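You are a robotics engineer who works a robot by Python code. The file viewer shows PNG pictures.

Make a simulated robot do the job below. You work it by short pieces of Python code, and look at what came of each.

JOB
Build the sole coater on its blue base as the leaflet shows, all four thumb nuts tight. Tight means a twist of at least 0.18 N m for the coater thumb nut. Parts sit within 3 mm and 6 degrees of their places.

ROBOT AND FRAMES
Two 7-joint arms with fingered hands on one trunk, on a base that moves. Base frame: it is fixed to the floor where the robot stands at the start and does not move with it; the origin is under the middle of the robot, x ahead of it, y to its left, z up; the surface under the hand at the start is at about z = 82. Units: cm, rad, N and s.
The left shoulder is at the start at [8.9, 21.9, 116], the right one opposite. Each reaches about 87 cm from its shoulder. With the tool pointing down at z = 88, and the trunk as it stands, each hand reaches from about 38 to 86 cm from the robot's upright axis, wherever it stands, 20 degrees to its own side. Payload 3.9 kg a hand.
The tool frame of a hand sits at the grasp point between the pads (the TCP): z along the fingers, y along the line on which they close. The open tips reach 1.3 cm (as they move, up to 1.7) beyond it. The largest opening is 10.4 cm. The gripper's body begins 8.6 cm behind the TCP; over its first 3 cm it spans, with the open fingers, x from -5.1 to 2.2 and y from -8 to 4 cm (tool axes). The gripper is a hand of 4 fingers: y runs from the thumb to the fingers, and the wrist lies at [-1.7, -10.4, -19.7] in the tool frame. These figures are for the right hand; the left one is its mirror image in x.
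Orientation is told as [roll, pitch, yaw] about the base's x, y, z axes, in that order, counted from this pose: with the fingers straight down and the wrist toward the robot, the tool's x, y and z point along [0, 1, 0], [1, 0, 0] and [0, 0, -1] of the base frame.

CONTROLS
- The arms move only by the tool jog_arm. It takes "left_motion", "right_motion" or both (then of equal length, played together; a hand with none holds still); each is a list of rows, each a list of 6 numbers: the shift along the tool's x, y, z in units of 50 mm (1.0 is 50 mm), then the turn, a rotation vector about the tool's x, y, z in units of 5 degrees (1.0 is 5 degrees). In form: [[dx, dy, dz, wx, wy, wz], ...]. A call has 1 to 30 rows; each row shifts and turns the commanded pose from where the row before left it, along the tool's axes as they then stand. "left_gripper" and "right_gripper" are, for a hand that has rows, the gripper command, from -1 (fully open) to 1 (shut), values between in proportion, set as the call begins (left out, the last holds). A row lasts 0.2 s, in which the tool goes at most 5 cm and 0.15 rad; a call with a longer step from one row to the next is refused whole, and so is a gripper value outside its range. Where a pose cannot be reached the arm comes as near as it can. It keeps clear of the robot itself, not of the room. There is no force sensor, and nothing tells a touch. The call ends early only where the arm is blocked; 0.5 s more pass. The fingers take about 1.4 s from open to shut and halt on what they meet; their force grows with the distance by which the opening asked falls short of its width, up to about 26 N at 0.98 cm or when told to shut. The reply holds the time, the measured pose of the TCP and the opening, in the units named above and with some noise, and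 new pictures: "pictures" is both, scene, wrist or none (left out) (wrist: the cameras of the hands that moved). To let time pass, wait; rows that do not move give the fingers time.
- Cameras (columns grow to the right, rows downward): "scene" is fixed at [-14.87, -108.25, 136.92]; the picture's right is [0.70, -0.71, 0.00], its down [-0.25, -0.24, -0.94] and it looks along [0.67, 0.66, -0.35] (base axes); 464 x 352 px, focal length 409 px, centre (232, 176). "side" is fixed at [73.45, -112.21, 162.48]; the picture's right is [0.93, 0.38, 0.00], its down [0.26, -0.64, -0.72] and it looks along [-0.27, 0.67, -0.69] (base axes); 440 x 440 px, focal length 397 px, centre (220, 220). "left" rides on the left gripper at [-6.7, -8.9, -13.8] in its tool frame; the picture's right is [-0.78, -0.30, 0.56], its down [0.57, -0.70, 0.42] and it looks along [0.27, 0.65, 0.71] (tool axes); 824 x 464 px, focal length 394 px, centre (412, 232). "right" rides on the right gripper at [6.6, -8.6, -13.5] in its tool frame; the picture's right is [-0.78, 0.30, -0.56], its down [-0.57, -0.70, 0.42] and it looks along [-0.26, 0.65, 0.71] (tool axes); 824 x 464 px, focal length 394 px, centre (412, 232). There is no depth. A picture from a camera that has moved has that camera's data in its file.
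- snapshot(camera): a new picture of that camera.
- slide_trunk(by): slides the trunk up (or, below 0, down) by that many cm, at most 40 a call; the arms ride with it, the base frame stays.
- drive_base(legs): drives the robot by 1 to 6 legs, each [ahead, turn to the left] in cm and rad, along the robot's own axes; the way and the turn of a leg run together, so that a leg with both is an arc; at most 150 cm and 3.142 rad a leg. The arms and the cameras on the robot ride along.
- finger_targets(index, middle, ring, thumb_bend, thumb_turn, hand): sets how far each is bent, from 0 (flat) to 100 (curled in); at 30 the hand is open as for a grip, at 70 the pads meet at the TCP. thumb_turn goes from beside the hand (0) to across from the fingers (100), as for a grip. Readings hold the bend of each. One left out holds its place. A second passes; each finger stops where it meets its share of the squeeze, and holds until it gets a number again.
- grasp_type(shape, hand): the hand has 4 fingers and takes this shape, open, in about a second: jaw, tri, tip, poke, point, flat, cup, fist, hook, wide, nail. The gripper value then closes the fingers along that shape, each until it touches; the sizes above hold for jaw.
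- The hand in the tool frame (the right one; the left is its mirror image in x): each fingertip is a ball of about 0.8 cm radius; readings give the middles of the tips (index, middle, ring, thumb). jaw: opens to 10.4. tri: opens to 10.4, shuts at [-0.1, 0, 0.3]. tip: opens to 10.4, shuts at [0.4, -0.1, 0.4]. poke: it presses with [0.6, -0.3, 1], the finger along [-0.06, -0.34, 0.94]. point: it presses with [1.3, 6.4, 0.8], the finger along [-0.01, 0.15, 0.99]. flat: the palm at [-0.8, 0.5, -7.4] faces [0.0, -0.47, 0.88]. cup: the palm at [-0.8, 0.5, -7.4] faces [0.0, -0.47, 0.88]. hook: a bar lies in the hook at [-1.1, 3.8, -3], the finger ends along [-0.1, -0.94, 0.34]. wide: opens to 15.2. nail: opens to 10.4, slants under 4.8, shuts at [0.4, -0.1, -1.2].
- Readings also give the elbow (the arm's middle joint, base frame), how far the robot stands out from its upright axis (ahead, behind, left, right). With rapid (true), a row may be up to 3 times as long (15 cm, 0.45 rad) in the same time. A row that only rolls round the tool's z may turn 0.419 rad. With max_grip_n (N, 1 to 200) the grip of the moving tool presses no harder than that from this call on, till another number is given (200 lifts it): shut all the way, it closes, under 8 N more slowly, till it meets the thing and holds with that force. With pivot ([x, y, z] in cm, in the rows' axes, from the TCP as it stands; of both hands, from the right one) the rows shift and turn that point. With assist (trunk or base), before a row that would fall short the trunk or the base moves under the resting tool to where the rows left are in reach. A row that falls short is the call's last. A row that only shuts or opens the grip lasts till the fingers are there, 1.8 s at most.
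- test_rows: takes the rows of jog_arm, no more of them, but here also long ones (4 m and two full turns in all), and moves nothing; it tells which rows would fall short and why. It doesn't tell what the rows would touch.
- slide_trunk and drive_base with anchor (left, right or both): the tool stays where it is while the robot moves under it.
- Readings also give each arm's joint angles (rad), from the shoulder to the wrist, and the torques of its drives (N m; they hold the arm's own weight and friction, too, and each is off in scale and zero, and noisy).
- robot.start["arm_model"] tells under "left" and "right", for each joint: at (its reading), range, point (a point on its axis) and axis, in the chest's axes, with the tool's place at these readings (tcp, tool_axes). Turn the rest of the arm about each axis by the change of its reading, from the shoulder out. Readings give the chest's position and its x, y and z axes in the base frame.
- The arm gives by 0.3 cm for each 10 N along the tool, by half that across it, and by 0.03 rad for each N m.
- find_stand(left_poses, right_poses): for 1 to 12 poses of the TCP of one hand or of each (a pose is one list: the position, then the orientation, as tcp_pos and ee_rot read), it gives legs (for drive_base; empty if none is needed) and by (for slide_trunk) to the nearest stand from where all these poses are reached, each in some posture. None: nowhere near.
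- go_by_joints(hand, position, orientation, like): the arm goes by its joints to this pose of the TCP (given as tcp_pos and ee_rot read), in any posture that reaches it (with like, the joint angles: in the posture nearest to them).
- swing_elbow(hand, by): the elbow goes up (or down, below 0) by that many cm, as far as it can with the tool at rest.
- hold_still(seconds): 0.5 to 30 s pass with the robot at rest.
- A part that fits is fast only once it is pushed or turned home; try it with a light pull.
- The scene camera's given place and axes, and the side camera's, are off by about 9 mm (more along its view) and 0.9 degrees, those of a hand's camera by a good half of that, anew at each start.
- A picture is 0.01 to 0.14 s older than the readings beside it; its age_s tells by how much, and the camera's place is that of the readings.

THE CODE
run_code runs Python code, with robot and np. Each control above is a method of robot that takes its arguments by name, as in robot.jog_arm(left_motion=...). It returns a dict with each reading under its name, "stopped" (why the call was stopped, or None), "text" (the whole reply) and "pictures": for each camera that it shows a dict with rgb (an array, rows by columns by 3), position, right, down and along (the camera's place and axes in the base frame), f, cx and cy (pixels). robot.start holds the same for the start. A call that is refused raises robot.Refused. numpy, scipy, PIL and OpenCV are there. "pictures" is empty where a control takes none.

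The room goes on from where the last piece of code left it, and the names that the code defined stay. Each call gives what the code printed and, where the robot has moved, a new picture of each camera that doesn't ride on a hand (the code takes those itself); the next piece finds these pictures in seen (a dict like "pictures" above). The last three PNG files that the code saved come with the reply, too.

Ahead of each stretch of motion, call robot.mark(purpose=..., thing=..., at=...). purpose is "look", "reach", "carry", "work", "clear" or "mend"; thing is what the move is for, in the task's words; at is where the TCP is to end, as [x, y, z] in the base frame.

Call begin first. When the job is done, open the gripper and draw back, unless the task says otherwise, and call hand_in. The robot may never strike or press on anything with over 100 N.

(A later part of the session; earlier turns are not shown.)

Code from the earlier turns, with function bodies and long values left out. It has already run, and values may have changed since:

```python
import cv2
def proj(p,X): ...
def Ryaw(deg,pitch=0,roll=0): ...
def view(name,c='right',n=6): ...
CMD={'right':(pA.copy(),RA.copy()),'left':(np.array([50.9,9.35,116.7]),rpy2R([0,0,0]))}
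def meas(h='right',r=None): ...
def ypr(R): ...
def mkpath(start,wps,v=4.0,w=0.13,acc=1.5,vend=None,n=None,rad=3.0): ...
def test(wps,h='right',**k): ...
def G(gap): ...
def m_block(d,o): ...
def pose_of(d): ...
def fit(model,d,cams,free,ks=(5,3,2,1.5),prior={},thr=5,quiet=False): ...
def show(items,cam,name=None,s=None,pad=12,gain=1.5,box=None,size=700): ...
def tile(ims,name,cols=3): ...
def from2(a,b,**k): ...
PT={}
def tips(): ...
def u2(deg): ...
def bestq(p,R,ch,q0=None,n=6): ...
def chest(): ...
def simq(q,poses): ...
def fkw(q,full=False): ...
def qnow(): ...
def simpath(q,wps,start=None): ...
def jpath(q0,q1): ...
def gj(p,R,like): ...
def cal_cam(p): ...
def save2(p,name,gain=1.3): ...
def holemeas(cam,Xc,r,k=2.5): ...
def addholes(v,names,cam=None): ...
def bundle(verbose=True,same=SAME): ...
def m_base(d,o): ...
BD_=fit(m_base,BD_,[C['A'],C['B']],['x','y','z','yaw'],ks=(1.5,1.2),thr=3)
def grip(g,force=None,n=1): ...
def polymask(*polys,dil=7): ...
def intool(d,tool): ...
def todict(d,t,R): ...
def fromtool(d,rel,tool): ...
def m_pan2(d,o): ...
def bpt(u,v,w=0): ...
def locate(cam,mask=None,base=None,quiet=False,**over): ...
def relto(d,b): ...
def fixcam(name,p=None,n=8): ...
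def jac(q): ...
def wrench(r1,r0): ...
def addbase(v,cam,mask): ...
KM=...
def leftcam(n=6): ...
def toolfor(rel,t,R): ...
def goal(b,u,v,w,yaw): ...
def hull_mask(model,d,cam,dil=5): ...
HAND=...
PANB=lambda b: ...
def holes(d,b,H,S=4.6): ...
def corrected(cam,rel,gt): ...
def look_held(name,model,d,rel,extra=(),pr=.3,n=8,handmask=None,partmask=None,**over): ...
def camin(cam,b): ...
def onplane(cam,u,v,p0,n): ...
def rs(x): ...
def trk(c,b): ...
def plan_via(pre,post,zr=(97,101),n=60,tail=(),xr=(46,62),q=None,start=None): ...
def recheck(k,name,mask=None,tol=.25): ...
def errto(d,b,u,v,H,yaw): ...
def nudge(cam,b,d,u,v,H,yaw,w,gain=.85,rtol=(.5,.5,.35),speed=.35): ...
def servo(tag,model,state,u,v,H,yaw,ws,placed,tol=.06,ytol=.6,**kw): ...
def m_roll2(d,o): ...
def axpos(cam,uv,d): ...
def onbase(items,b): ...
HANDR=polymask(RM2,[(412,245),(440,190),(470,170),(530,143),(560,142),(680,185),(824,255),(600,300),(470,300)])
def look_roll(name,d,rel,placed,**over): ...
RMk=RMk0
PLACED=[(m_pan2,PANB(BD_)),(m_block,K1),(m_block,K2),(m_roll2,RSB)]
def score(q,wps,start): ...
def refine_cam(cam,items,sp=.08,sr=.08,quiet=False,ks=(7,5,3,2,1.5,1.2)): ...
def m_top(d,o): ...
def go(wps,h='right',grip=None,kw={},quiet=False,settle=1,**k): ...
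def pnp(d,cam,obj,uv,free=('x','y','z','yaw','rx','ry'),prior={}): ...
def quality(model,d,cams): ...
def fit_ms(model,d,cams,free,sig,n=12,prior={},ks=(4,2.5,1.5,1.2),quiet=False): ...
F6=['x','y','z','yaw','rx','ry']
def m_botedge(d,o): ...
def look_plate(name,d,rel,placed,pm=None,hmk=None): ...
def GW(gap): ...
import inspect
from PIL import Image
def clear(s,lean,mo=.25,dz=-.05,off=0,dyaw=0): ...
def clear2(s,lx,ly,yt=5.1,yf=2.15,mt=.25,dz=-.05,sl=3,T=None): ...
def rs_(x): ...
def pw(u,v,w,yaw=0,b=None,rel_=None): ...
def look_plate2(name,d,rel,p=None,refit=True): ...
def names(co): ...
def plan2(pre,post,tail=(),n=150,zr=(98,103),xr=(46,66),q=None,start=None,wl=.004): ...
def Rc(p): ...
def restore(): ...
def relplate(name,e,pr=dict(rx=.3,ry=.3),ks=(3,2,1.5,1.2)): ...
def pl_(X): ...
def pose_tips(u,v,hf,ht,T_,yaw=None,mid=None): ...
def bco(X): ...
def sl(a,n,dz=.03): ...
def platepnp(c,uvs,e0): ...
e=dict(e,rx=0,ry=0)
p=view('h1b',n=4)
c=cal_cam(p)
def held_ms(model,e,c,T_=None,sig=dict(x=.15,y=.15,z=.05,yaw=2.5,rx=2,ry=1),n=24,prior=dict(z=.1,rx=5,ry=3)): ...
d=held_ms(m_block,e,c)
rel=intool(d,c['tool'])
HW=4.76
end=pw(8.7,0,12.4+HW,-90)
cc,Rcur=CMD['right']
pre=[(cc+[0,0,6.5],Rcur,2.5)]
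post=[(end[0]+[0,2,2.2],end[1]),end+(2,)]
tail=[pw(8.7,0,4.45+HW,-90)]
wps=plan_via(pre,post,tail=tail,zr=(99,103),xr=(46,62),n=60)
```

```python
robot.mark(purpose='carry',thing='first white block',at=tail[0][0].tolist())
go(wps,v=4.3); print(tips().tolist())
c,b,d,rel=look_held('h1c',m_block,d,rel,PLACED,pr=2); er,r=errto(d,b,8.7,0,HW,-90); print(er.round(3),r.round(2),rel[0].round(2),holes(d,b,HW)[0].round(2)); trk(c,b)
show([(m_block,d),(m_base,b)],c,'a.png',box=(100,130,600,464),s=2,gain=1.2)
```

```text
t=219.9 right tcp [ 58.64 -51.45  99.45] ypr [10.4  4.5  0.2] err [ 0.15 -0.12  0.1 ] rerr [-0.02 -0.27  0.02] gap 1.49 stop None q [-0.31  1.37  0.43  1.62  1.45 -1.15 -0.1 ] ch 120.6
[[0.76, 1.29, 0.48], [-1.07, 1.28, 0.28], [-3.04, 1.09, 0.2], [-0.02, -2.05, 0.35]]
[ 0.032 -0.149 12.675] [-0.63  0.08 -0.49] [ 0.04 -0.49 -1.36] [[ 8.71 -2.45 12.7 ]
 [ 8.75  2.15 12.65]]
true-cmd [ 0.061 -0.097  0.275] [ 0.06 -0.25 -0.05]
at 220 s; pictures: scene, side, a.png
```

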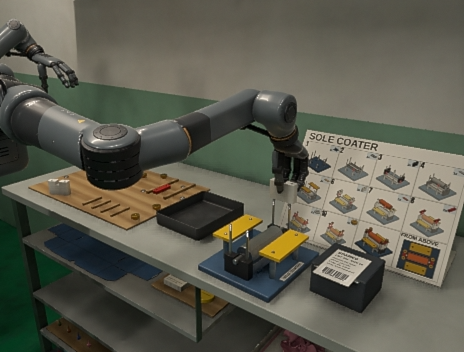

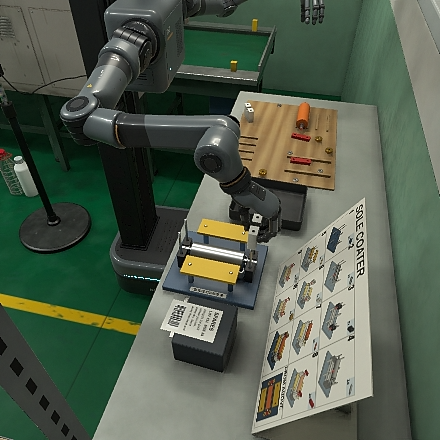

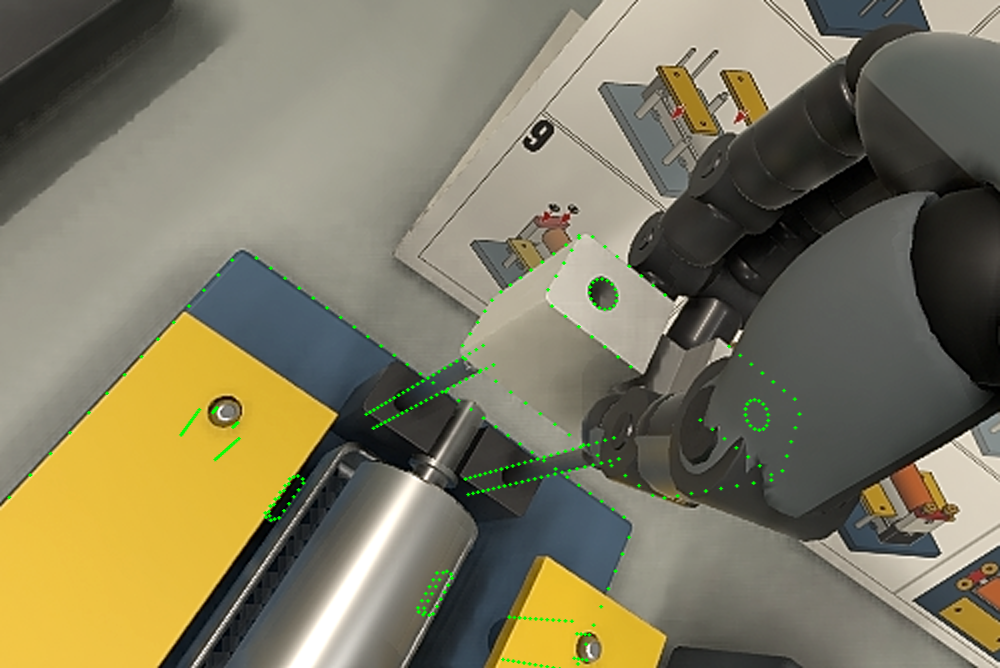

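```python
c,b,d,rel=servo('h1s',m_block,(c,b,d,rel),8.7,0,HW,-90,[12.2,12.05],PLACED,pr=.5)
print(holes(d,b,HW)[0].round(2))
t,R=pose_of(b); pins=[t+R@[5,s_*6.6,6.6] for s_ in(1,-1)]
im=show([(m_block,d),(m_base,b)],c,box=(180,220,480,464),s=4,gain=1.6)
for q_ in proj(c,np.array(pins)): cv2.drawMarker(im,(int((q_[0]-180)*4),int((q_[1]-220)*4)),(255,0,255),cv2.MARKER_CROSS,11,1)
Image.fromarray(im).save('a.png')
```

```text
servo [ 0.031 -0.048 11.959] [-0.39  0.58  0.03] [ 0.04 -0.49 -1.36] true-cmd [ 0.12  -0.096  0.029] [-0.35  0.16 -0.06]
[[ 8.73 -2.35 11.97]
 [ 8.73  2.25 11.94]]
at 221 s; pictures: scene, side, a.png
```

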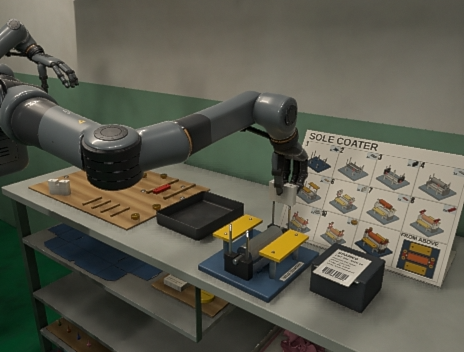

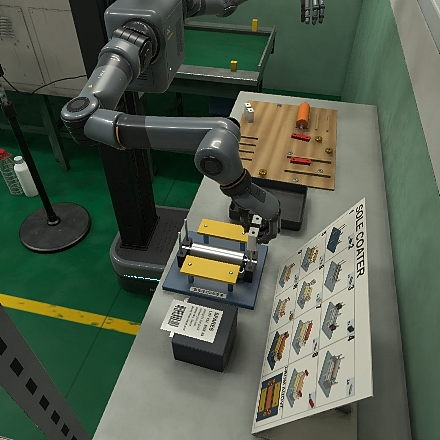

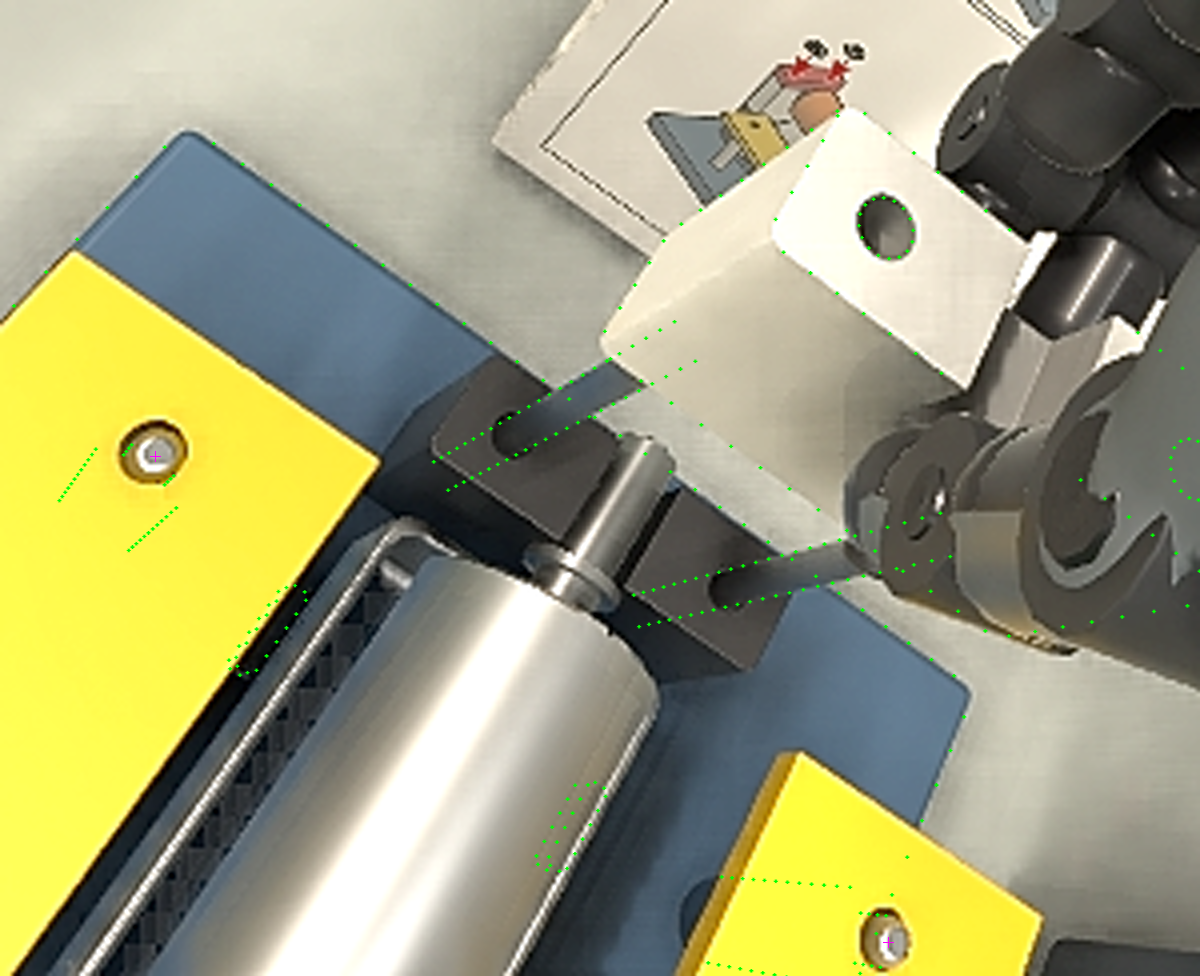

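```python
def thread(tag,model,state,u,v,H,yaw,w1,w2,placed,v2=.8,**kw):
    c,b,d,rel=state; r0=rel[0].copy()
    go([nudge(c,b,d,u,v,H,yaw,w1,gain=.7,rtol=(.7,.7,.5))],v=.25,quiet=True)
    c,b,d,rel=look_held(tag+'a',model,d,rel,placed,**kw); er,r=errto(d,b,u,v,H,yaw); print('in',er.round(3),r.round(2),rel[0].round(2),end=' '); trk(c,b)
    if abs(er[2]-w1)>.3 or np.abs(rel[0]-r0).max()>.12: print('NOT IN'); return c,b,d,rel
    if w2 is None: return c,b,d,rel
    pn,Rn=nudge(c,b,d,u,v,H,yaw,w2,gain=.5,rtol=(.7,.7,.7))
    go([(pn+[0,0,.5],Rn,v2),(pn,Rn,.3)])
    c,b,d,rel=look_held(tag+'b',model,d,rel,placed,**kw); er,r=errto(d,b,u,v,H,yaw); print('down',er.round(3),r.round(2),rel[0].round(2),end=' '); trk(c,b)
    return c,b,d,rel
c,b,d,rel=thread('h1t',m_block,(c,b,d,rel),8.7,0,HW,-90,10.8,4.5,PLACED,pr=.7)
show([(m_block,d),(m_base,b)],c,'a.png',box=(100,130,600,464),s=2,gain=1.3)
```

```text
in [-0.011  0.052 10.877] [-0.17  0.25 -0.11] [ 0.04 -0.49 -1.36] true-cmd [ 0.077 -0.048  0.107] [-0.06 -0.17 -0.16]
t=224.2 right tcp [ 58.52 -51.23  91.47] ypr [10.7  4.4  0.7] err [0.09 0.01 0.13] rerr [-0.11 -0.42 -0.17] gap 1.5 stop None q [-0.26  1.27  0.28  1.58  1.38 -1.02 -0.15] ch 120.6
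down [ 0.026 -0.006  4.598] [-0.35  0.11 -0.12] [ 0.02 -0.49 -1.36] true-cmd [ 0.108 -0.042  0.208] [-0.13 -0.38 -0.09]
at 224 s; pictures: scene, side, a.png
```

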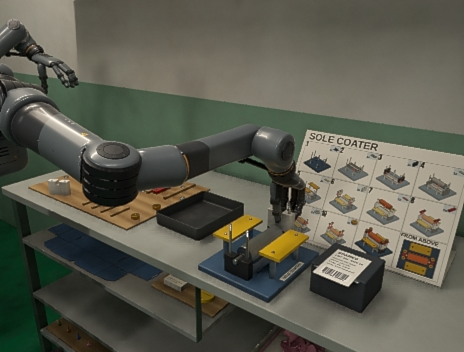

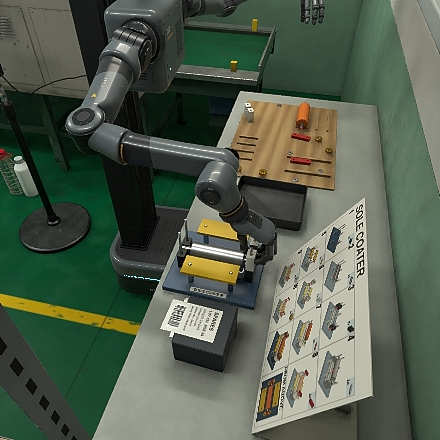

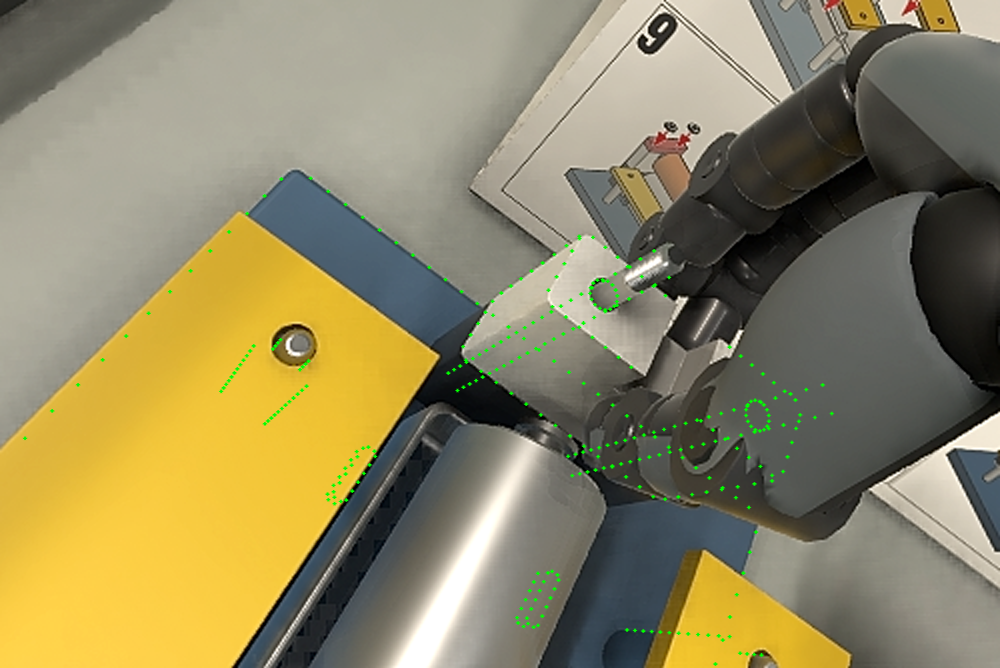

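```python
robot.mark(purpose='clear',thing='first white block',at=(CMD['right'][0]+[0,0,8]).tolist())
grip(G(4.2))
p=view('h1r',n=8); c=cal_cam(p); c['mask']=cv2.dilate(polymask(KM),np.ones((5,5),np.uint8))
d=fit(m_block,d,[c],F6,ks=(4,2.5,1.5,1.2),prior=dict(x=.1,y=.1,z=.2,yaw=1,rx=1,ry=1)); print(errto(d,b,8.7,0,HW,-90))
show([(m_block,d)],c,'a.png',box=(280,200,520,420),s=3,gain=1.3)
tt,RR=goal(BD_,8.7,0,4.5+HW,-90); H1B=todict(dict(d),tt,RR)
H2=PT['h2'][1]; PH=np.array([H2['x'],H2['y'],0]); ywh=H2['yaw']-90
cc,Rcur=CMD['right']; pre=[(cc+[0,0,8.5],Rcur,2.5)]; post=[(PH+[0,0,92.5],Ryaw(ywh))]; tail=[(PH+[0,0,86.3],Ryaw(ywh))]
wps=plan_via(pre,post,tail=tail,zr=(96,101),xr=(44,60),n=50); test(wps+tail); print(simpath(qnow(),wps+tail,CMD['right'])[0])
```

```text
t=225.8 right tcp [ 58.46 -51.22  91.17] ypr [10.8  4.6  0.7] err [ 0.03  0.02 -0.17] rerr [-0.09 -0.18 -0.12] gap 4.08 stop None q [-0.26  1.27  0.27  1.58  1.38 -1.02 -0.15] ch 120.6
 tips [[0.8, 2.76, 0.43], [-1.1, 2.89, 0.42], [-3.21, 2.91, 0.09], [-0.03, -2.98, 0.33]] [54.0, 54.0, 54.0, 54.0, 100.0]
x=58.11(0.04) y=-51.38(0.01) z=92.74(0.07) yaw=-83.50(0.35) rx=-0.28(0.19) ry=-0.19(0.15) n [45] rms 0.25
(array([ 0.018, -0.02 ,  4.47 ]), array([-0.211,  0.266, -0.36 ]))
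via [57.  -4.6 97.9] 30.0 marg 0.16 [ 0.75  0.3  -1.45  2.04  0.12 -1.59  1.39] 28
every row is in reach
right fingertips at the last pose, as now bent (base frame): [[34.6, 23.9, 85.7], [35.8, 22.3, 85.7], [36.9, 20.5, 86.0], [30.3, 19.9, 85.8]]
err 0.000 marg 0.16 q2max 1.44 q6max -1.04 end [ 0.74  0.29 -1.45  2.04  0.11 -1.59  1.38] elb [ 33. -19. 100.]
at 226 s; pictures: scene, side, a.png
```

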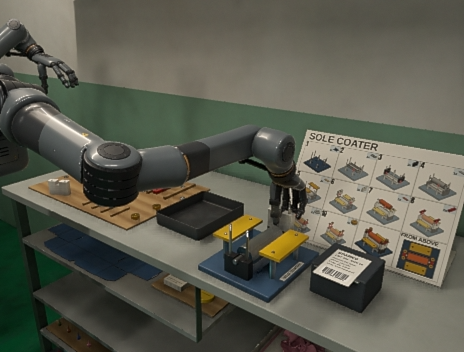

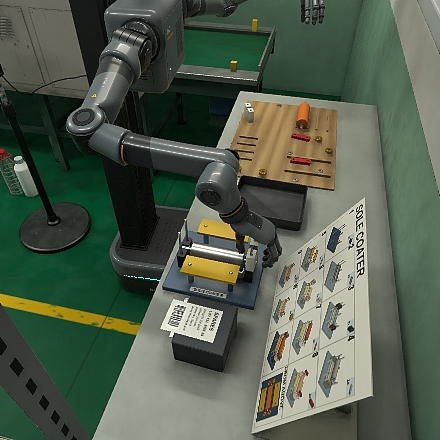

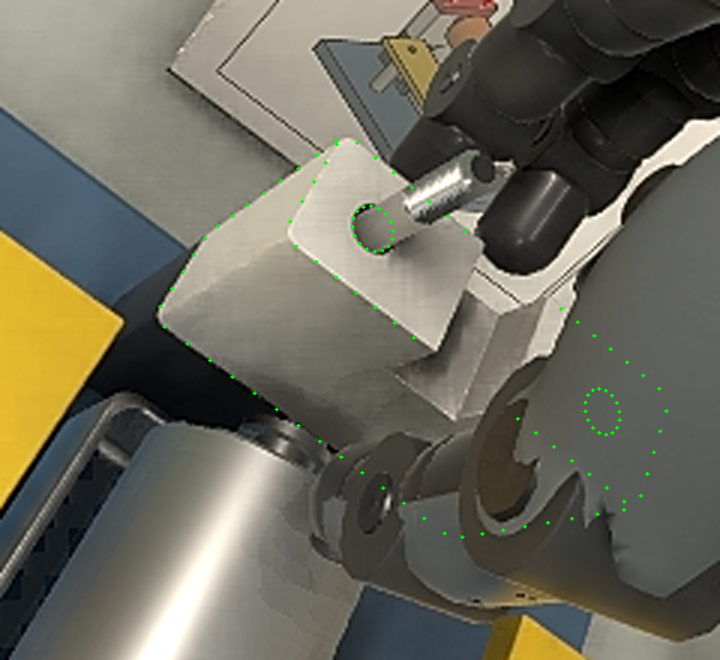

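```python
PLACED.append((m_block,H1B))
robot.mark(purpose='reach',thing='second white block',at=[H2['x'],H2['y'],86.3])
go(wps,v=4.5)
p=view('h2a',n=8); c=cal_cam(p); lc=leftcam(4); c['mask']=polymask(HAND)|cv2.dilate(polymask(KM),np.ones((31,31),np.uint8))*0
e=fit(m_block,H2,[c,lc],['x','y','z','yaw'],ks=(4,2.5,1.5,1.2))
show([(m_block,e)],c,'a.png',box=(200,120,620,464),s=2,gain=1.1)
```

```text
t=231.2 right tcp [32.58 21.51 92.4 ] ypr [33.7  0.1 -0.1] err [-0.05 -0.06 -0.1 ] rerr [-0.11  0.06 -0.13] gap 4.08 stop None q [ 0.77  0.26 -1.34  2.13  0.18 -1.74  1.31] ch 120.78
x=32.69(0.01) y=21.49(0.01) z=87.62(0.01) yaw=123.94(0.12) n [61, 86] rms 0.28
at 231 s; pictures: scene, side, a.png
```

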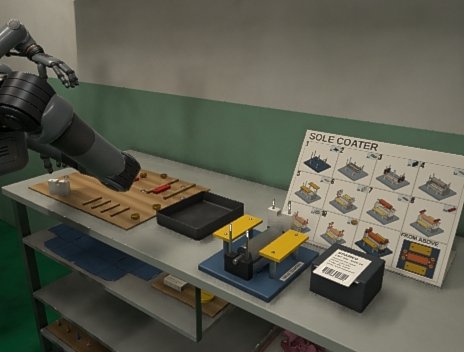

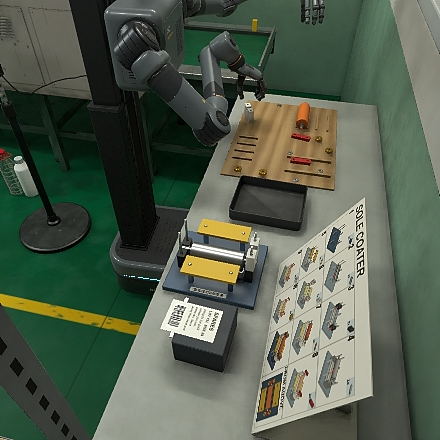

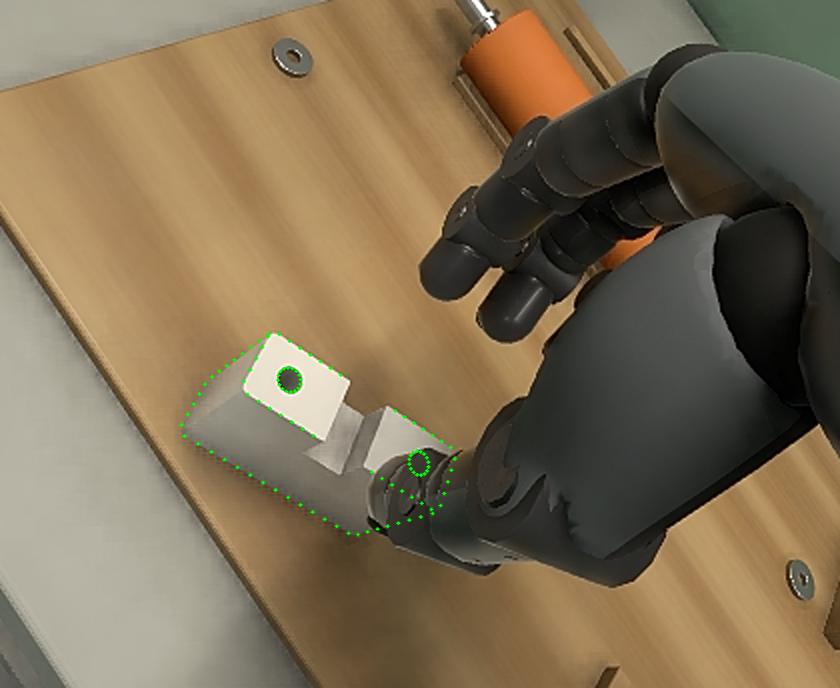

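```python
e=dict(e,rx=0,ry=0); PH=np.array([e['x'],e['y'],0])+.1*u2(e['yaw']-90); ywh=e['yaw']-90; zg=e['z']-1.36
go([(PH+[0,0,zg+2],Ryaw(ywh),2),(PH+[0,0,zg],Ryaw(ywh),1)])
grip(1,7)
p=view('h2b',n=4); c=cal_cam(p); c['mask']=polymask(KM)
d=held_ms(m_block,e,c); rel=intool(d,c['tool']); print(rel[0].round(2))
show([(m_block,d)],c,'a.png',box=(280,170,560,464),s=3,gain=1.2)
end=pw(-8.7,0,12.4+HW,90); print(end[0].round(2),ypr(end[1]).round(1))
cc,Rcur=CMD['right']; pre=[(cc+[0,0,6.5],Rcur,2.5)]; post=[(end[0]+[0,2,2.2],end[1]),end+(2,)]; tail=[pw(-8.7,0,4.5+HW,90)]
wps=plan_via(pre,post,tail=tail,zr=(99,103),xr=(44,62),n=60); print(simpath(qnow(),wps+tail,CMD['right'])[0]); test(wps+tail)
```

```text
t=232.6 right tcp [32.77 21.65 86.02] ypr [33.7  0.1 -0.1] err [-0.01  0.1  -0.24] rerr [-0.11  0.06 -0.25] gap 4.08 stop None q [ 0.72  0.3  -1.44  2.03  0.1  -1.58  1.36] ch 120.73
t=234.1 right tcp [32.76 21.65 86.03] ypr [33.8  0.1  0.1] err [-0.02  0.1  -0.23] rerr [-0.02  0.13 -0.14] gap 1.39 stop None q [ 0.72  0.3  -1.44  2.03  0.1  -1.58  1.36] ch 120.73
 tips [[0.8, 1.32, 0.47], [-1.07, 1.38, 0.42], [-3.11, 1.34, 0.02], [0.03, -1.99, 0.26]] [65.0, 65.0, 66.0, 62.0, 100.0]
q [4.21, 4.21, 4.21, 4.21, 4.2]
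x=32.40(0.04) y=21.45(0.01) z=87.69(0.04) yaw=121.96(0.37) rx=-0.12(0.20) ry=0.46(0.17) n [52] rms 0.23
[ 0.08 -0.36 -1.63]
[ 41.21 -53.48  99.11] [8.7 0.2 0.5]
via [ 61.   -9.5 100.3] 29.0 marg 0.15 [-0.8   0.79  0.81  2.03  1.33 -1.11 -0.32] 31
err 0.000 marg 0.15 q2max 1.41 q6max -1.09 end [-0.78  0.77  0.82  2.03  1.31 -1.13 -0.32] elb [ -1. -43. 107.]
every row is in reach
right fingertips at the last pose, as now bent (base frame): [[42.5, -52.5, 90.7], [42.9, -54.4, 90.8], [43.1, -56.4, 91.1], [39.3, -53.8, 90.9]]
at 234 s; pictures: scene, side, a.png
```

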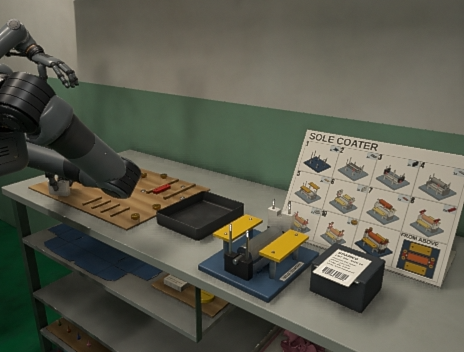

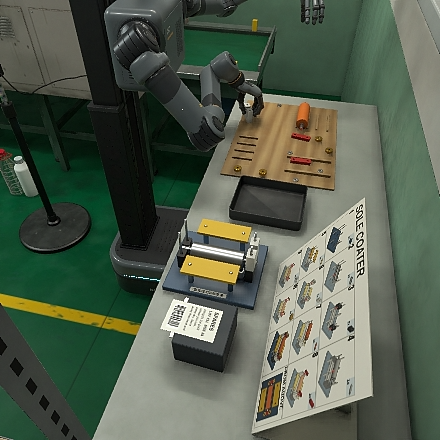

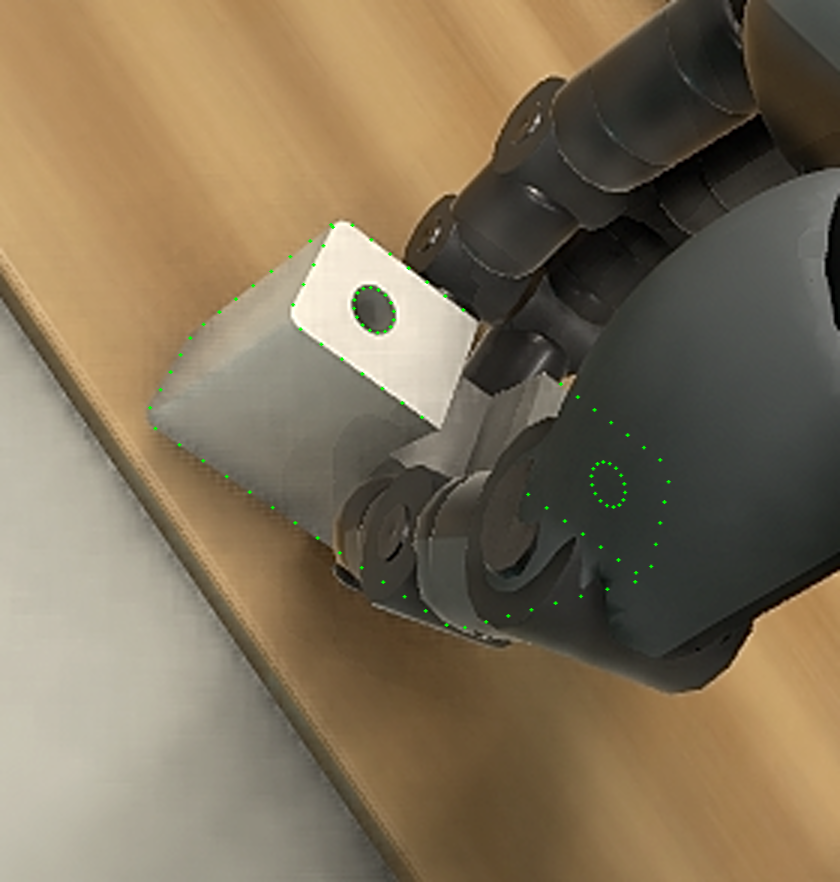

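```python
def direct(pre,post,tail,cands,mmin=.1):
    for via in cands:
        w_=list(pre)+[via]+list(post); s=score(qnow(),w_+list(tail),CMD['right']); po=mkpath(CMD['right'],w_+list(tail),v=4,w=.13); Q,E=simq(qnow(),po)
        print(via[0],ypr(via[1])[0].round(),'marg %.2f err %.3f q2 %.2f q6 %.2f'%(s[1],E.max(),Q[:,1].max(),Q[:,5].max()))
        if s[1]>=mmin and E.max()<.005 and Q[:,1].max()<1.8 and Q[:,5].max()<-.4: return w_
    return None
w_=direct(pre,post,tail,[(np.array([x,-12,99.5]),Ryaw(y)) for x in(46,50,54,58) for y in(22,32)])
wps=w_ or wps; test(wps+tail)
robot.mark(purpose='carry',thing='second white block',at=tail[0][0].tolist())
go(wps,v=4.4); print(tips().tolist())
c,b,d,rel=look_held('h2c',m_block,d,rel,PLACED,pr=2); er,r=errto(d,b,-8.7,0,HW,90); print(er.round(3),r.round(2),rel[0].round(2),holes(d,b,HW)[0].round(2)); trk(c,b)
show([(m_block,d),(m_base,b)],c,'a.png',box=(100,60,600,464),s=2,gain=1.2)
```

```text
[ 46.  -12.   99.5] 22.0 marg 0.03 err 0.196 q2 0.63 q6 -1.61
[ 46.  -12.   99.5] 32.0 marg 0.03 err 0.243 q2 0.60 q6 -1.61
[ 50.  -12.   99.5] 22.0 marg 0.03 err 0.057 q2 0.71 q6 -1.62
[ 50.  -12.   99.5] 32.0 marg 0.03 err 0.041 q2 0.74 q6 -1.62
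[ 54.  -12.   99.5] 22.0 marg 0.03 err 0.000 q2 1.03 q6 -1.40
[ 54.  -12.   99.5] 32.0 marg 0.03 err 0.000 q2 1.02 q6 -1.32
[ 58.  -12.   99.5] 22.0 marg 0.09 err 0.000 q2 1.41 q6 -1.08
[ 58.  -12.   99.5] 32.0 marg 0.08 err 0.000 q2 1.51 q6 -0.96
every row is in reach
right fingertips at the last pose, as now bent (base frame): [[42.5, -52.5, 90.7], [42.9, -54.4, 90.8], [43.1, -56.4, 91.1], [39.3, -53.8, 90.9]]
t=239.8 right tcp [ 41.36 -53.53  98.91] ypr [8.7 0.4 0.3] err [ 0.15 -0.05 -0.2 ] rerr [-0.16  0.19 -0.04] gap 1.29 stop None q [-0.78  0.84  0.99  2.08  1.4  -1.28 -0.25] ch 120.74
[[0.8, 1.32, 0.47], [-1.04, 1.27, 0.44], [-3.11, 1.34, 0.02], [-0.01, -1.91, 0.25]]
[ 0.179 -0.079 12.202] [-0.96  0.71 -0.24] [ 0.14 -0.29 -1.63] [[-8.51  2.22 12.16]
 [-8.53 -2.38 12.24]]
true-cmd [ 0.171 -0.04  -0.197] [-0.18  0.15 -0.01]
at 240 s; pictures: scene, side, a.png
```

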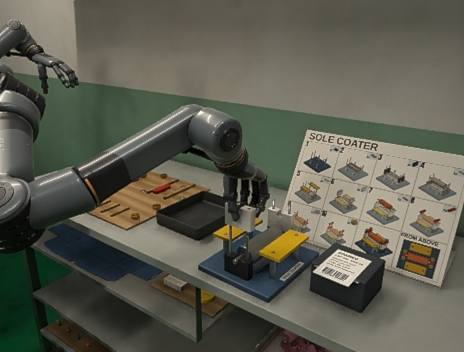

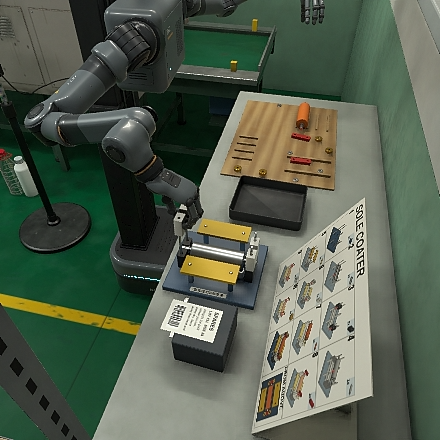

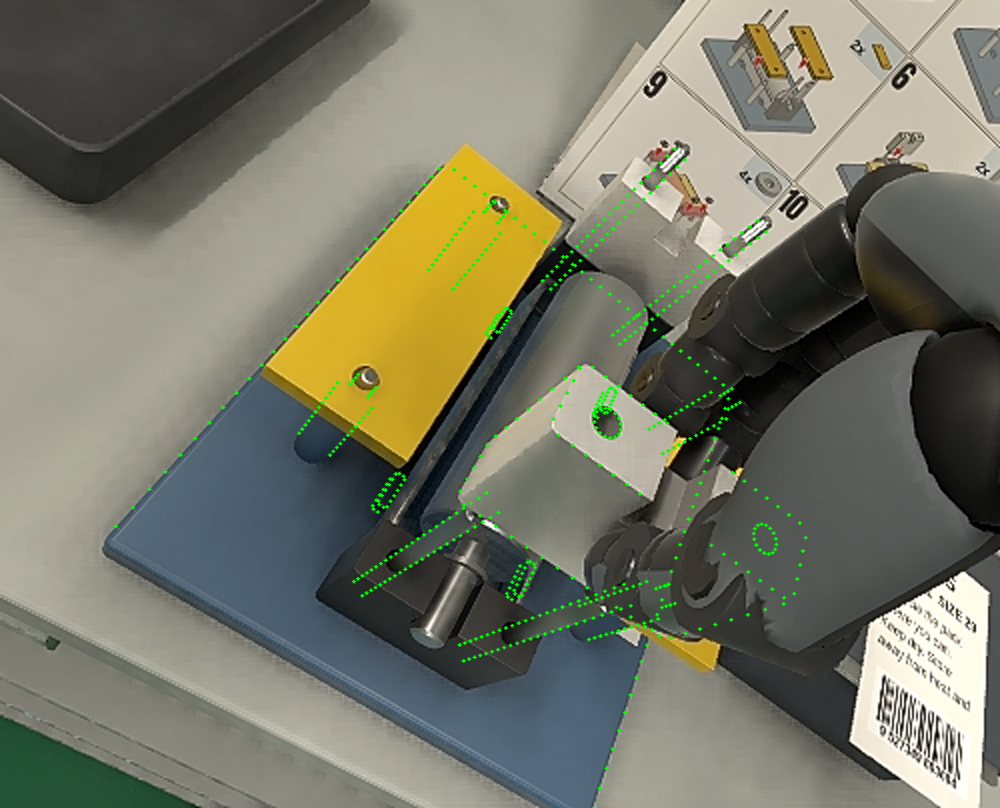

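```python
c,b,d,rel=servo('h2s',m_block,(c,b,d,rel),-8.7,0,HW,90,[12.15,12.05,12.0],PLACED,pr=.5)
hh=holes(d,b,HW)[0]; print(hh.round(2))
ims=[show([(m_block,d),(m_base,b)],c,box=(240,200,500,440),s=3,gain=1.4)]
if np.abs(np.abs(hh[:,:2])-[8.7,2.3]).max()<.09:
    c,b,d,rel=thread('h2t',m_block,(c,b,d,rel),-8.7,0,HW,90,10.8,4.55,PLACED,pr=.7)
    ims.append(show([(m_block,d),(m_base,b)],c,box=(240,200,500,440),s=3,gain=1.4))
tile(ims,'a.png')
```

```text
servo [ 0.021 -0.043 12.226] [-0.    0.12 -0.19] [ 0.13 -0.28 -1.63] true-cmd [ 0.172 -0.069 -0.118] [-0.21  0.23  0.02]
[[-8.67  2.26 12.23]
 [-8.69 -2.34 12.23]]
in [ 0.002  0.022 10.879] [-0.1   0.68 -0.31] [ 0.14 -0.27 -1.62] true-cmd [ 0.192 -0.032 -0.037] [-0.21  0.33  0.  ]
t=244.0 right tcp [ 41.16 -53.35  91.32] ypr [ 8.7 -0.3  1.3] err [0.16 0.12 0.02] rerr [-0.12  0.19 -0.04] gap 1.15 stop None q [-0.76  0.76  0.83  2.02  1.31 -1.16 -0.33] ch 120.66
down [-0.034 -0.021  4.701] [-0.3  -0.33 -0.25] [ 0.16 -0.31 -1.61] true-cmd [ 0.122 -0.078  0.126] [-0.19  0.24 -0.02]
at 244 s; pictures: scene, side, a.png
```

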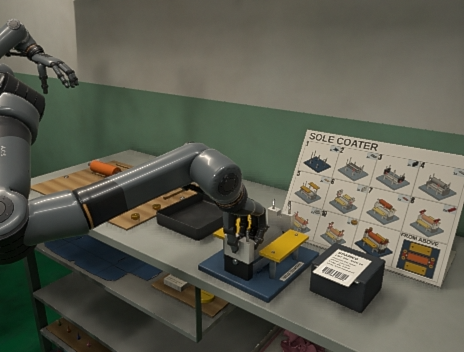

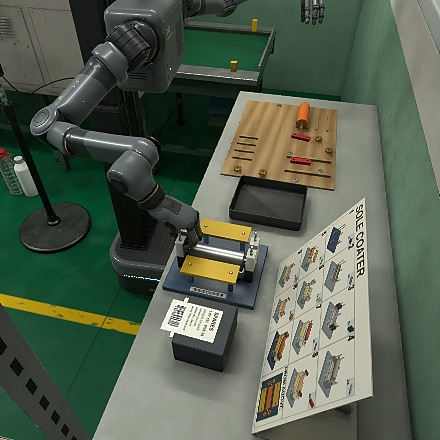

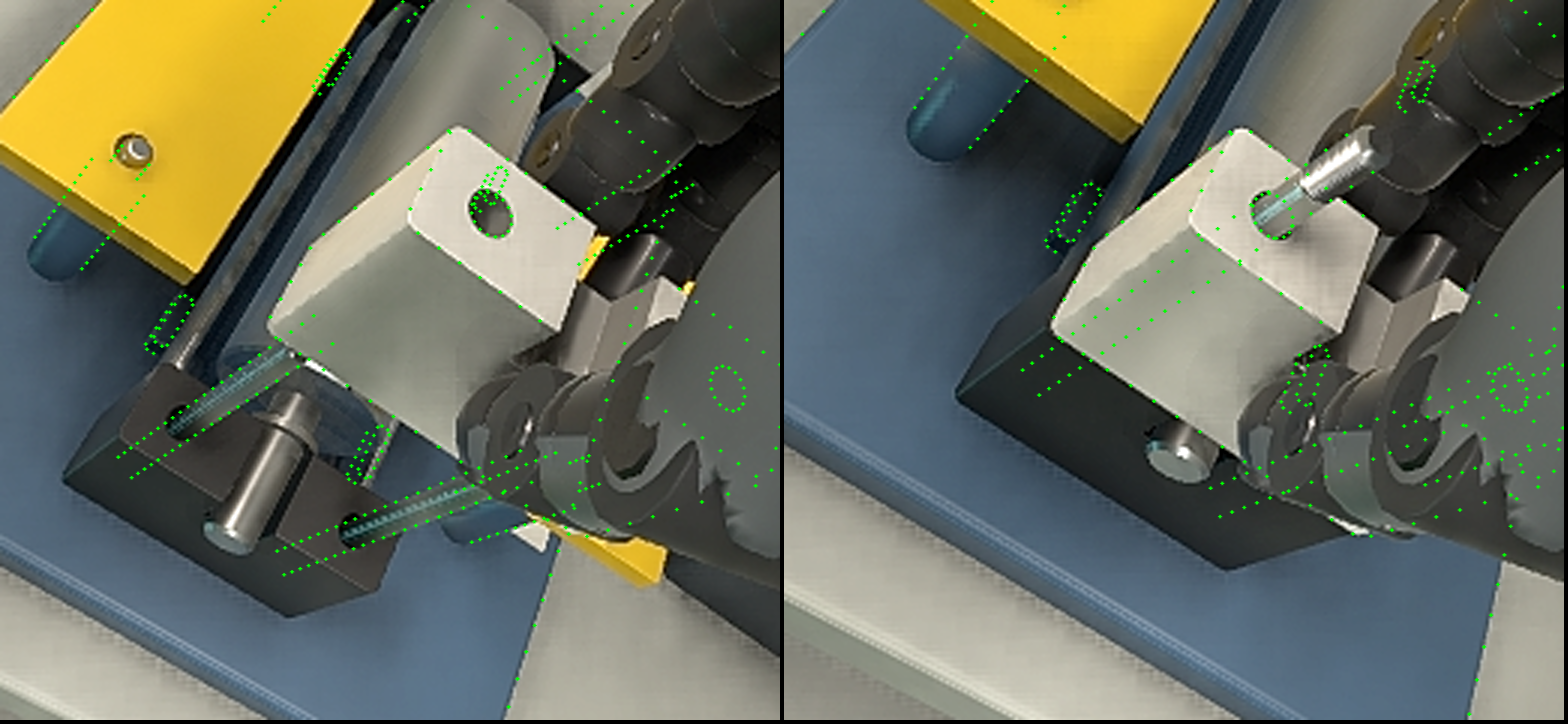

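```python
robot.mark(purpose='clear',thing='second white block',at=(CMD['right'][0]+[0,0,8]).tolist())
grip(G(4.2))
p=view('h2r',n=8); c=cal_cam(p); c['mask']=cv2.dilate(polymask(KM),np.ones((5,5),np.uint8))
d=fit(m_block,dict(d,z=d['z']-.15),[c],F6,ks=(4,2.5,1.5,1.2),prior=dict(x=.1,y=.1,z=.2,yaw=1,rx=1,ry=1))
mk=cv2.dilate(polymask(HAND),np.ones((25,25),np.uint8))|hull_mask(m_block,d,c)
for m_,d_ in PLACED: mk=mk|hull_mask(m_,d_,c,3)
b=locate(c,mk); print(errto(d,b,-8.7,0,HW,90))
show([(m_block,d)],c,'a.png',box=(280,200,520,420),s=3,gain=1.3)
tt,RR=goal(BD_,-8.7,0,4.5+HW,90); H2B=todict(dict(d),tt,RR)
RO=PT['ro'][1]; print(RO,[ (m_.__name__,{k:round(float(v),2) for k,v in d_.items()}) for m_,d_ in PLACED[3:4]])
ywr=RO['yaw']-90; PR=np.array([RO['x'],RO['y'],0])+.5*u2(RO['yaw'])
cc,Rcur=CMD['right']; pre=[(cc+[0,0,8.5],Rcur,2.5)]; post=[(PR+[0,0,92.5],Ryaw(ywr))]; tail=[(PR+[0,0,85.1],Ryaw(ywr))]
wps=direct(pre,post,tail,[(np.array([x,-12,98.5]),Ryaw(y)) for x in(47,51,55,59) for y in(9,20)]); test(wps+tail)
```

```text
t=245.5 right tcp [ 41.18 -53.5   91.12] ypr [ 8.7 -0.2  1.3] err [ 0.18 -0.03 -0.18] rerr [-0.14  0.3  -0.04] gap 4.31 stop None q [-0.75  0.75  0.83  2.02  1.31 -1.16 -0.33] ch 120.65
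 tips [[1.02, 2.9, 0.45], [-1.12, 2.84, 0.45], [-3.21, 2.78, 0.08], [-0.02, -3.04, 0.14]] [54.0, 54.0, 55.0, 53.0, 100.0]
x=40.85(0.04) y=-53.47(0.01) z=92.86(0.05) yaw=96.40(0.31) rx=0.05(0.18) ry=0.26(0.14) n [49] rms 0.24
x=49.49(0.02) y=-52.42(0.01) z=83.48(0.02) yaw=6.86(0.05) rx=0.01(0.06) ry=-0.02(0.07) n [56] rms 0.15
(array([-0.008, -0.029,  4.62 ]), array([-0.274,  0.078, -0.454]))
{'x': 52.7138368109052, 'y': 27.77013700898593, 'z': 85.05565105168412, 'yaw': 98.85549242345117, 'L': 13.2, 'R': 2.2, 'A': 20.2, 'r': 0.595} [('m_roll2', {'x': 49.48, 'y': -52.37, 'z': 87.48, 'yaw': -173.08, 'L': 13.2, 'R': 2.2, 'A': 13.3, 'r': 0.59, 'rx': 0.0, 'ry': 0.0})]
[ 47.  -12.   98.5] 9.0 marg 0.03 err 1.401 q2 2.54 q6 -0.45
[ 47.  -12.   98.5] 20.0 marg 0.03 err 1.399 q2 2.54 q6 -0.52
[ 51.  -12.   98.5] 9.0 marg 0.03 err 1.399 q2 2.54 q6 -0.53
[ 51.  -12.   98.5] 20.0 marg 0.03 err 1.399 q2 2.54 q6 -0.52
[ 55.  -12.   98.5] 9.0 marg 0.03 err 0.000 q2 1.50 q6 -1.12
[ 55.  -12.   98.5] 20.0 marg 0.05 err 0.000 q2 1.37 q6 -1.15
[ 59.  -12.   98.5] 9.0 marg 0.11 err 0.000 q2 1.36 q6 -1.18
every row is in reach
right fingertips at the last pose, as now bent (base frame): [[55.4, 29.5, 84.5], [55.7, 27.6, 84.5], [55.9, 25.5, 84.9], [49.7, 27.7, 84.7]]
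at 245 s; pictures: scene, side, a.png
```

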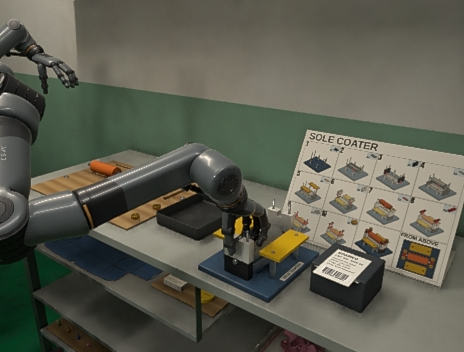

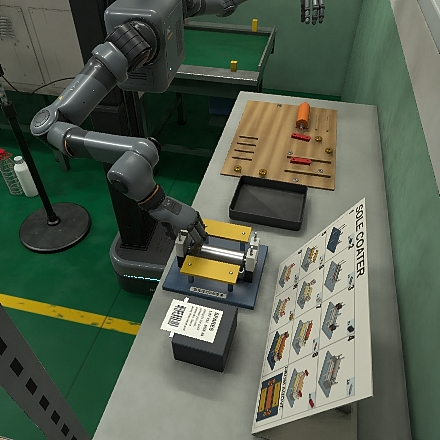

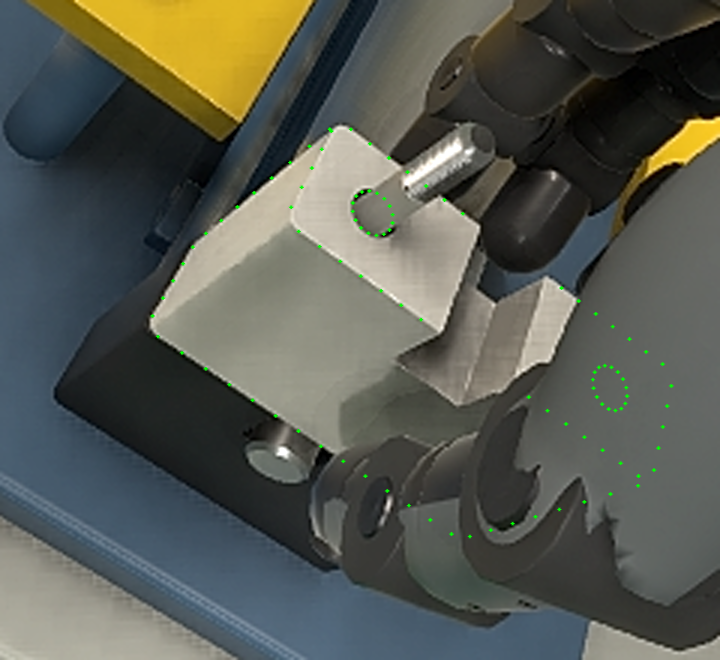

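```python
PLACED.append((m_block,H2B))
robot.mark(purpose='reach',thing='orange roller',at=tail[0][0].tolist())
go(wps,v=4.6,grip=G(6.0))
p=view('roa',n=8); c=cal_cam(p); lc=leftcam(4); c['mask']=HANDR
e=fit(m_roll2,RO,[c,lc],['x','y','z','yaw'],ks=(4,2.5,1.5,1.2))
ims=[show([(m_roll2,e)],c,box=(100,100,620,464),s=2,gain=1.1),show([(m_roll2,e)],lc,pad=30,gain=1.2,size=700)]
tile(ims,'a.png')
```

```text
t=251.0 right tcp [52.76 28.33 92.05] ypr [ 9.  -0.1 -0.1] err [ 0.12  0.07 -0.45] rerr [-0.05 -0.07  0.14] gap 5.73 stop None q [ 1.07  0.06 -1.15  1.36  0.36 -1.55  1.43] ch 120.69
x=52.73(0.01) y=27.77(0.01) z=85.08(0.01) yaw=98.82(0.03) n [111, 105] rms 0.24
at 251 s; pictures: scene, side, a.png
```

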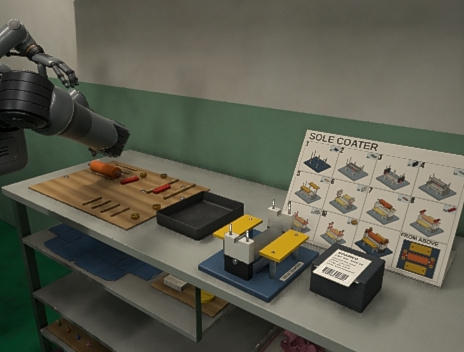

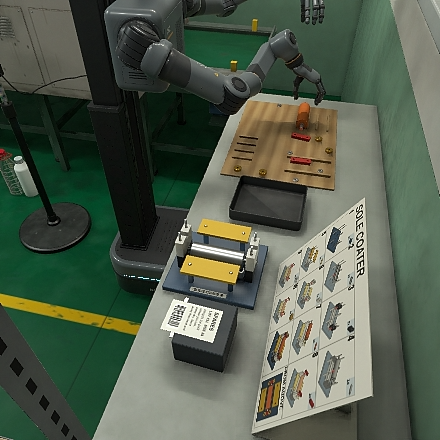

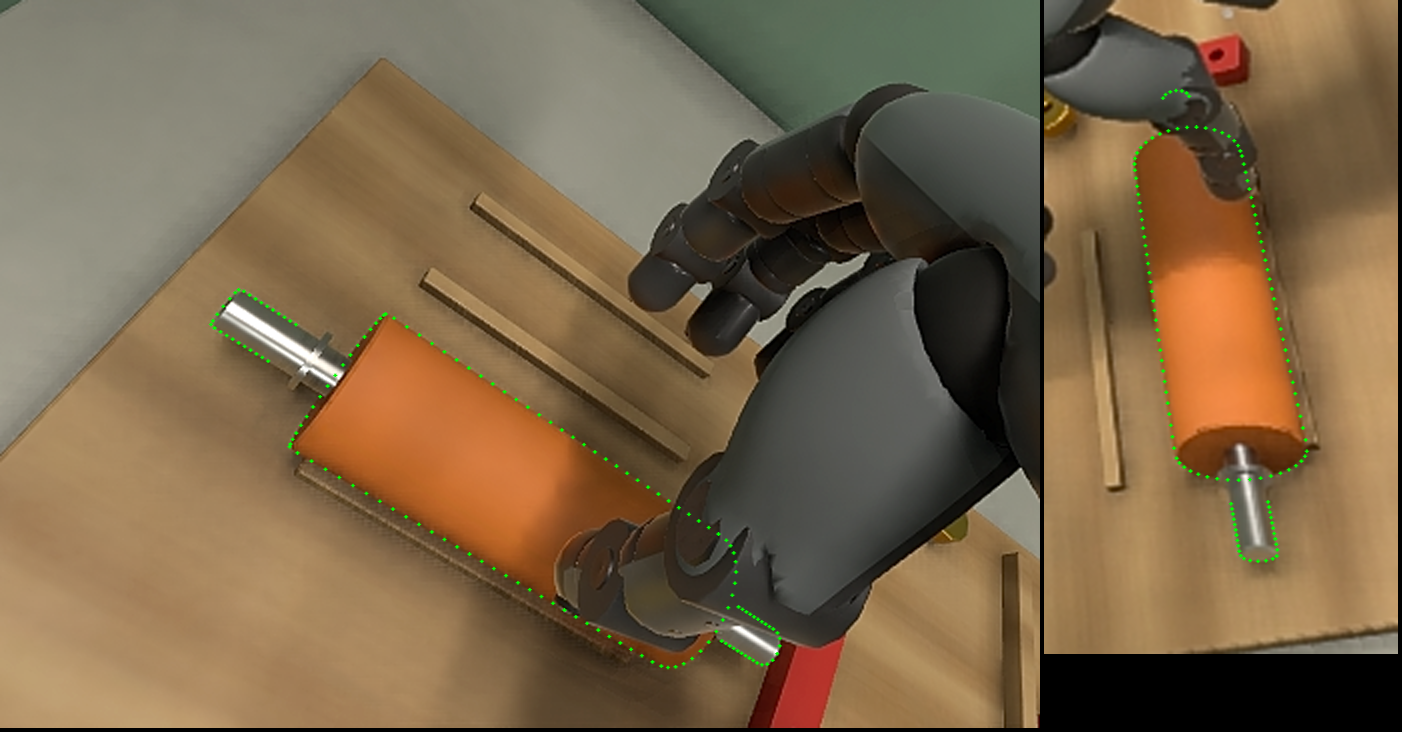

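```python
e=dict(e,rx=0,ry=0); ywr=e['yaw']-90; PR=np.array([e['x'],e['y'],0])+.5*u2(e['yaw'])-[.08,.03,0]
go([(PR+[0,0,87.3],Ryaw(ywr),2),(PR+[0,0,85.45],Ryaw(ywr),1)])
zt=meas()[0][2]
if abs(zt-85.12)>.17: go([(CMD['right'][0]+[0,0,85.12-zt],Ryaw(ywr))],v=.4)
grip(1,24)
p=view('rob',n=6); c=cal_cam(p); c['mask']=RMk
d=fit(m_roll2,e,[c],['x','y','z','yaw','ry'],ks=(7,5,3,2,1.5,1.2),prior=dict(z=.15)); rel=intool(d,c['tool']); print(rel[0].round(2))
show([(m_roll2,d)],c,'a.png',box=(200,130,620,464),s=2,gain=1.1)
end=pw(0,0,11.5,180); print(end[0].round(2),ypr(end[1]).round(1))
cc,Rcur=CMD['right']; pre=[(cc+[0,0,7],Rcur,2.5)]; post=[(pw(0,3,15.3,180)[0],end[1]),(pw(0,0,14.5,180)[0],end[1]),end+(1.8,)]; tail=[pw(0,0,8.66,180)]
wps=plan_via(pre,post,tail=tail,zr=(97,101),xr=(46,62),n=60); print(simpath(qnow(),wps+tail,CMD['right'])[0]); test(wps+tail)
```

```text
t=252.3 right tcp [52.78 28.27 85.27] ypr [ 9.  -0.1 -0.1] err [ 0.21  0.04 -0.18] rerr [-0.05 -0.07  0.17] gap 5.73 stop None q [ 1.    0.03 -1.23  1.24  0.29 -1.41  1.47] ch 120.69
t=253.6 right tcp [52.8  28.28 85.3 ] ypr [ 9.1 -0.1 -0.1] err [ 0.23  0.05 -0.15] rerr [-0.05 -0.07  0.29] gap 3.92 stop None q [ 1.    0.03 -1.23  1.24  0.29 -1.41  1.47] ch 120.68
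 tips [[0.83, 2.46, 0.41], [-1.14, 2.65, 0.26], [-3.22, 2.68, 0.07], [-0.02, -2.9, 0.19]] [57.0, 56.0, 56.0, 53.0, 100.0]
x=52.68(0.01) y=27.77(0.01) z=85.05(0.01) yaw=98.86(0.07) ry=0.21(0.11) n [104] rms 0.19
[-0.43 -0.22  0.21]
[ 49.04 -52.25  95.29] [97.1 -0.   0.1]
via [53.7 -7.9 97.7] 43.0 marg 0.17 [-0.03  1.41  0.09  1.17  2.02 -1.77 -1.84] 28
err 0.000 marg 0.17 q2max 1.66 q6max -0.80 end [-0.03  1.39  0.12  1.17  1.99 -1.78 -1.83] elb [ 20. -48. 116.]
every row is in reach
right fingertips at the last pose, as now bent (base frame): [[47.9, -49.9, 91.9], [49.9, -49.6, 92.0], [52.0, -49.3, 92.3], [49.5, -55.2, 92.1]]
at 254 s; pictures: scene, side, a.png
```

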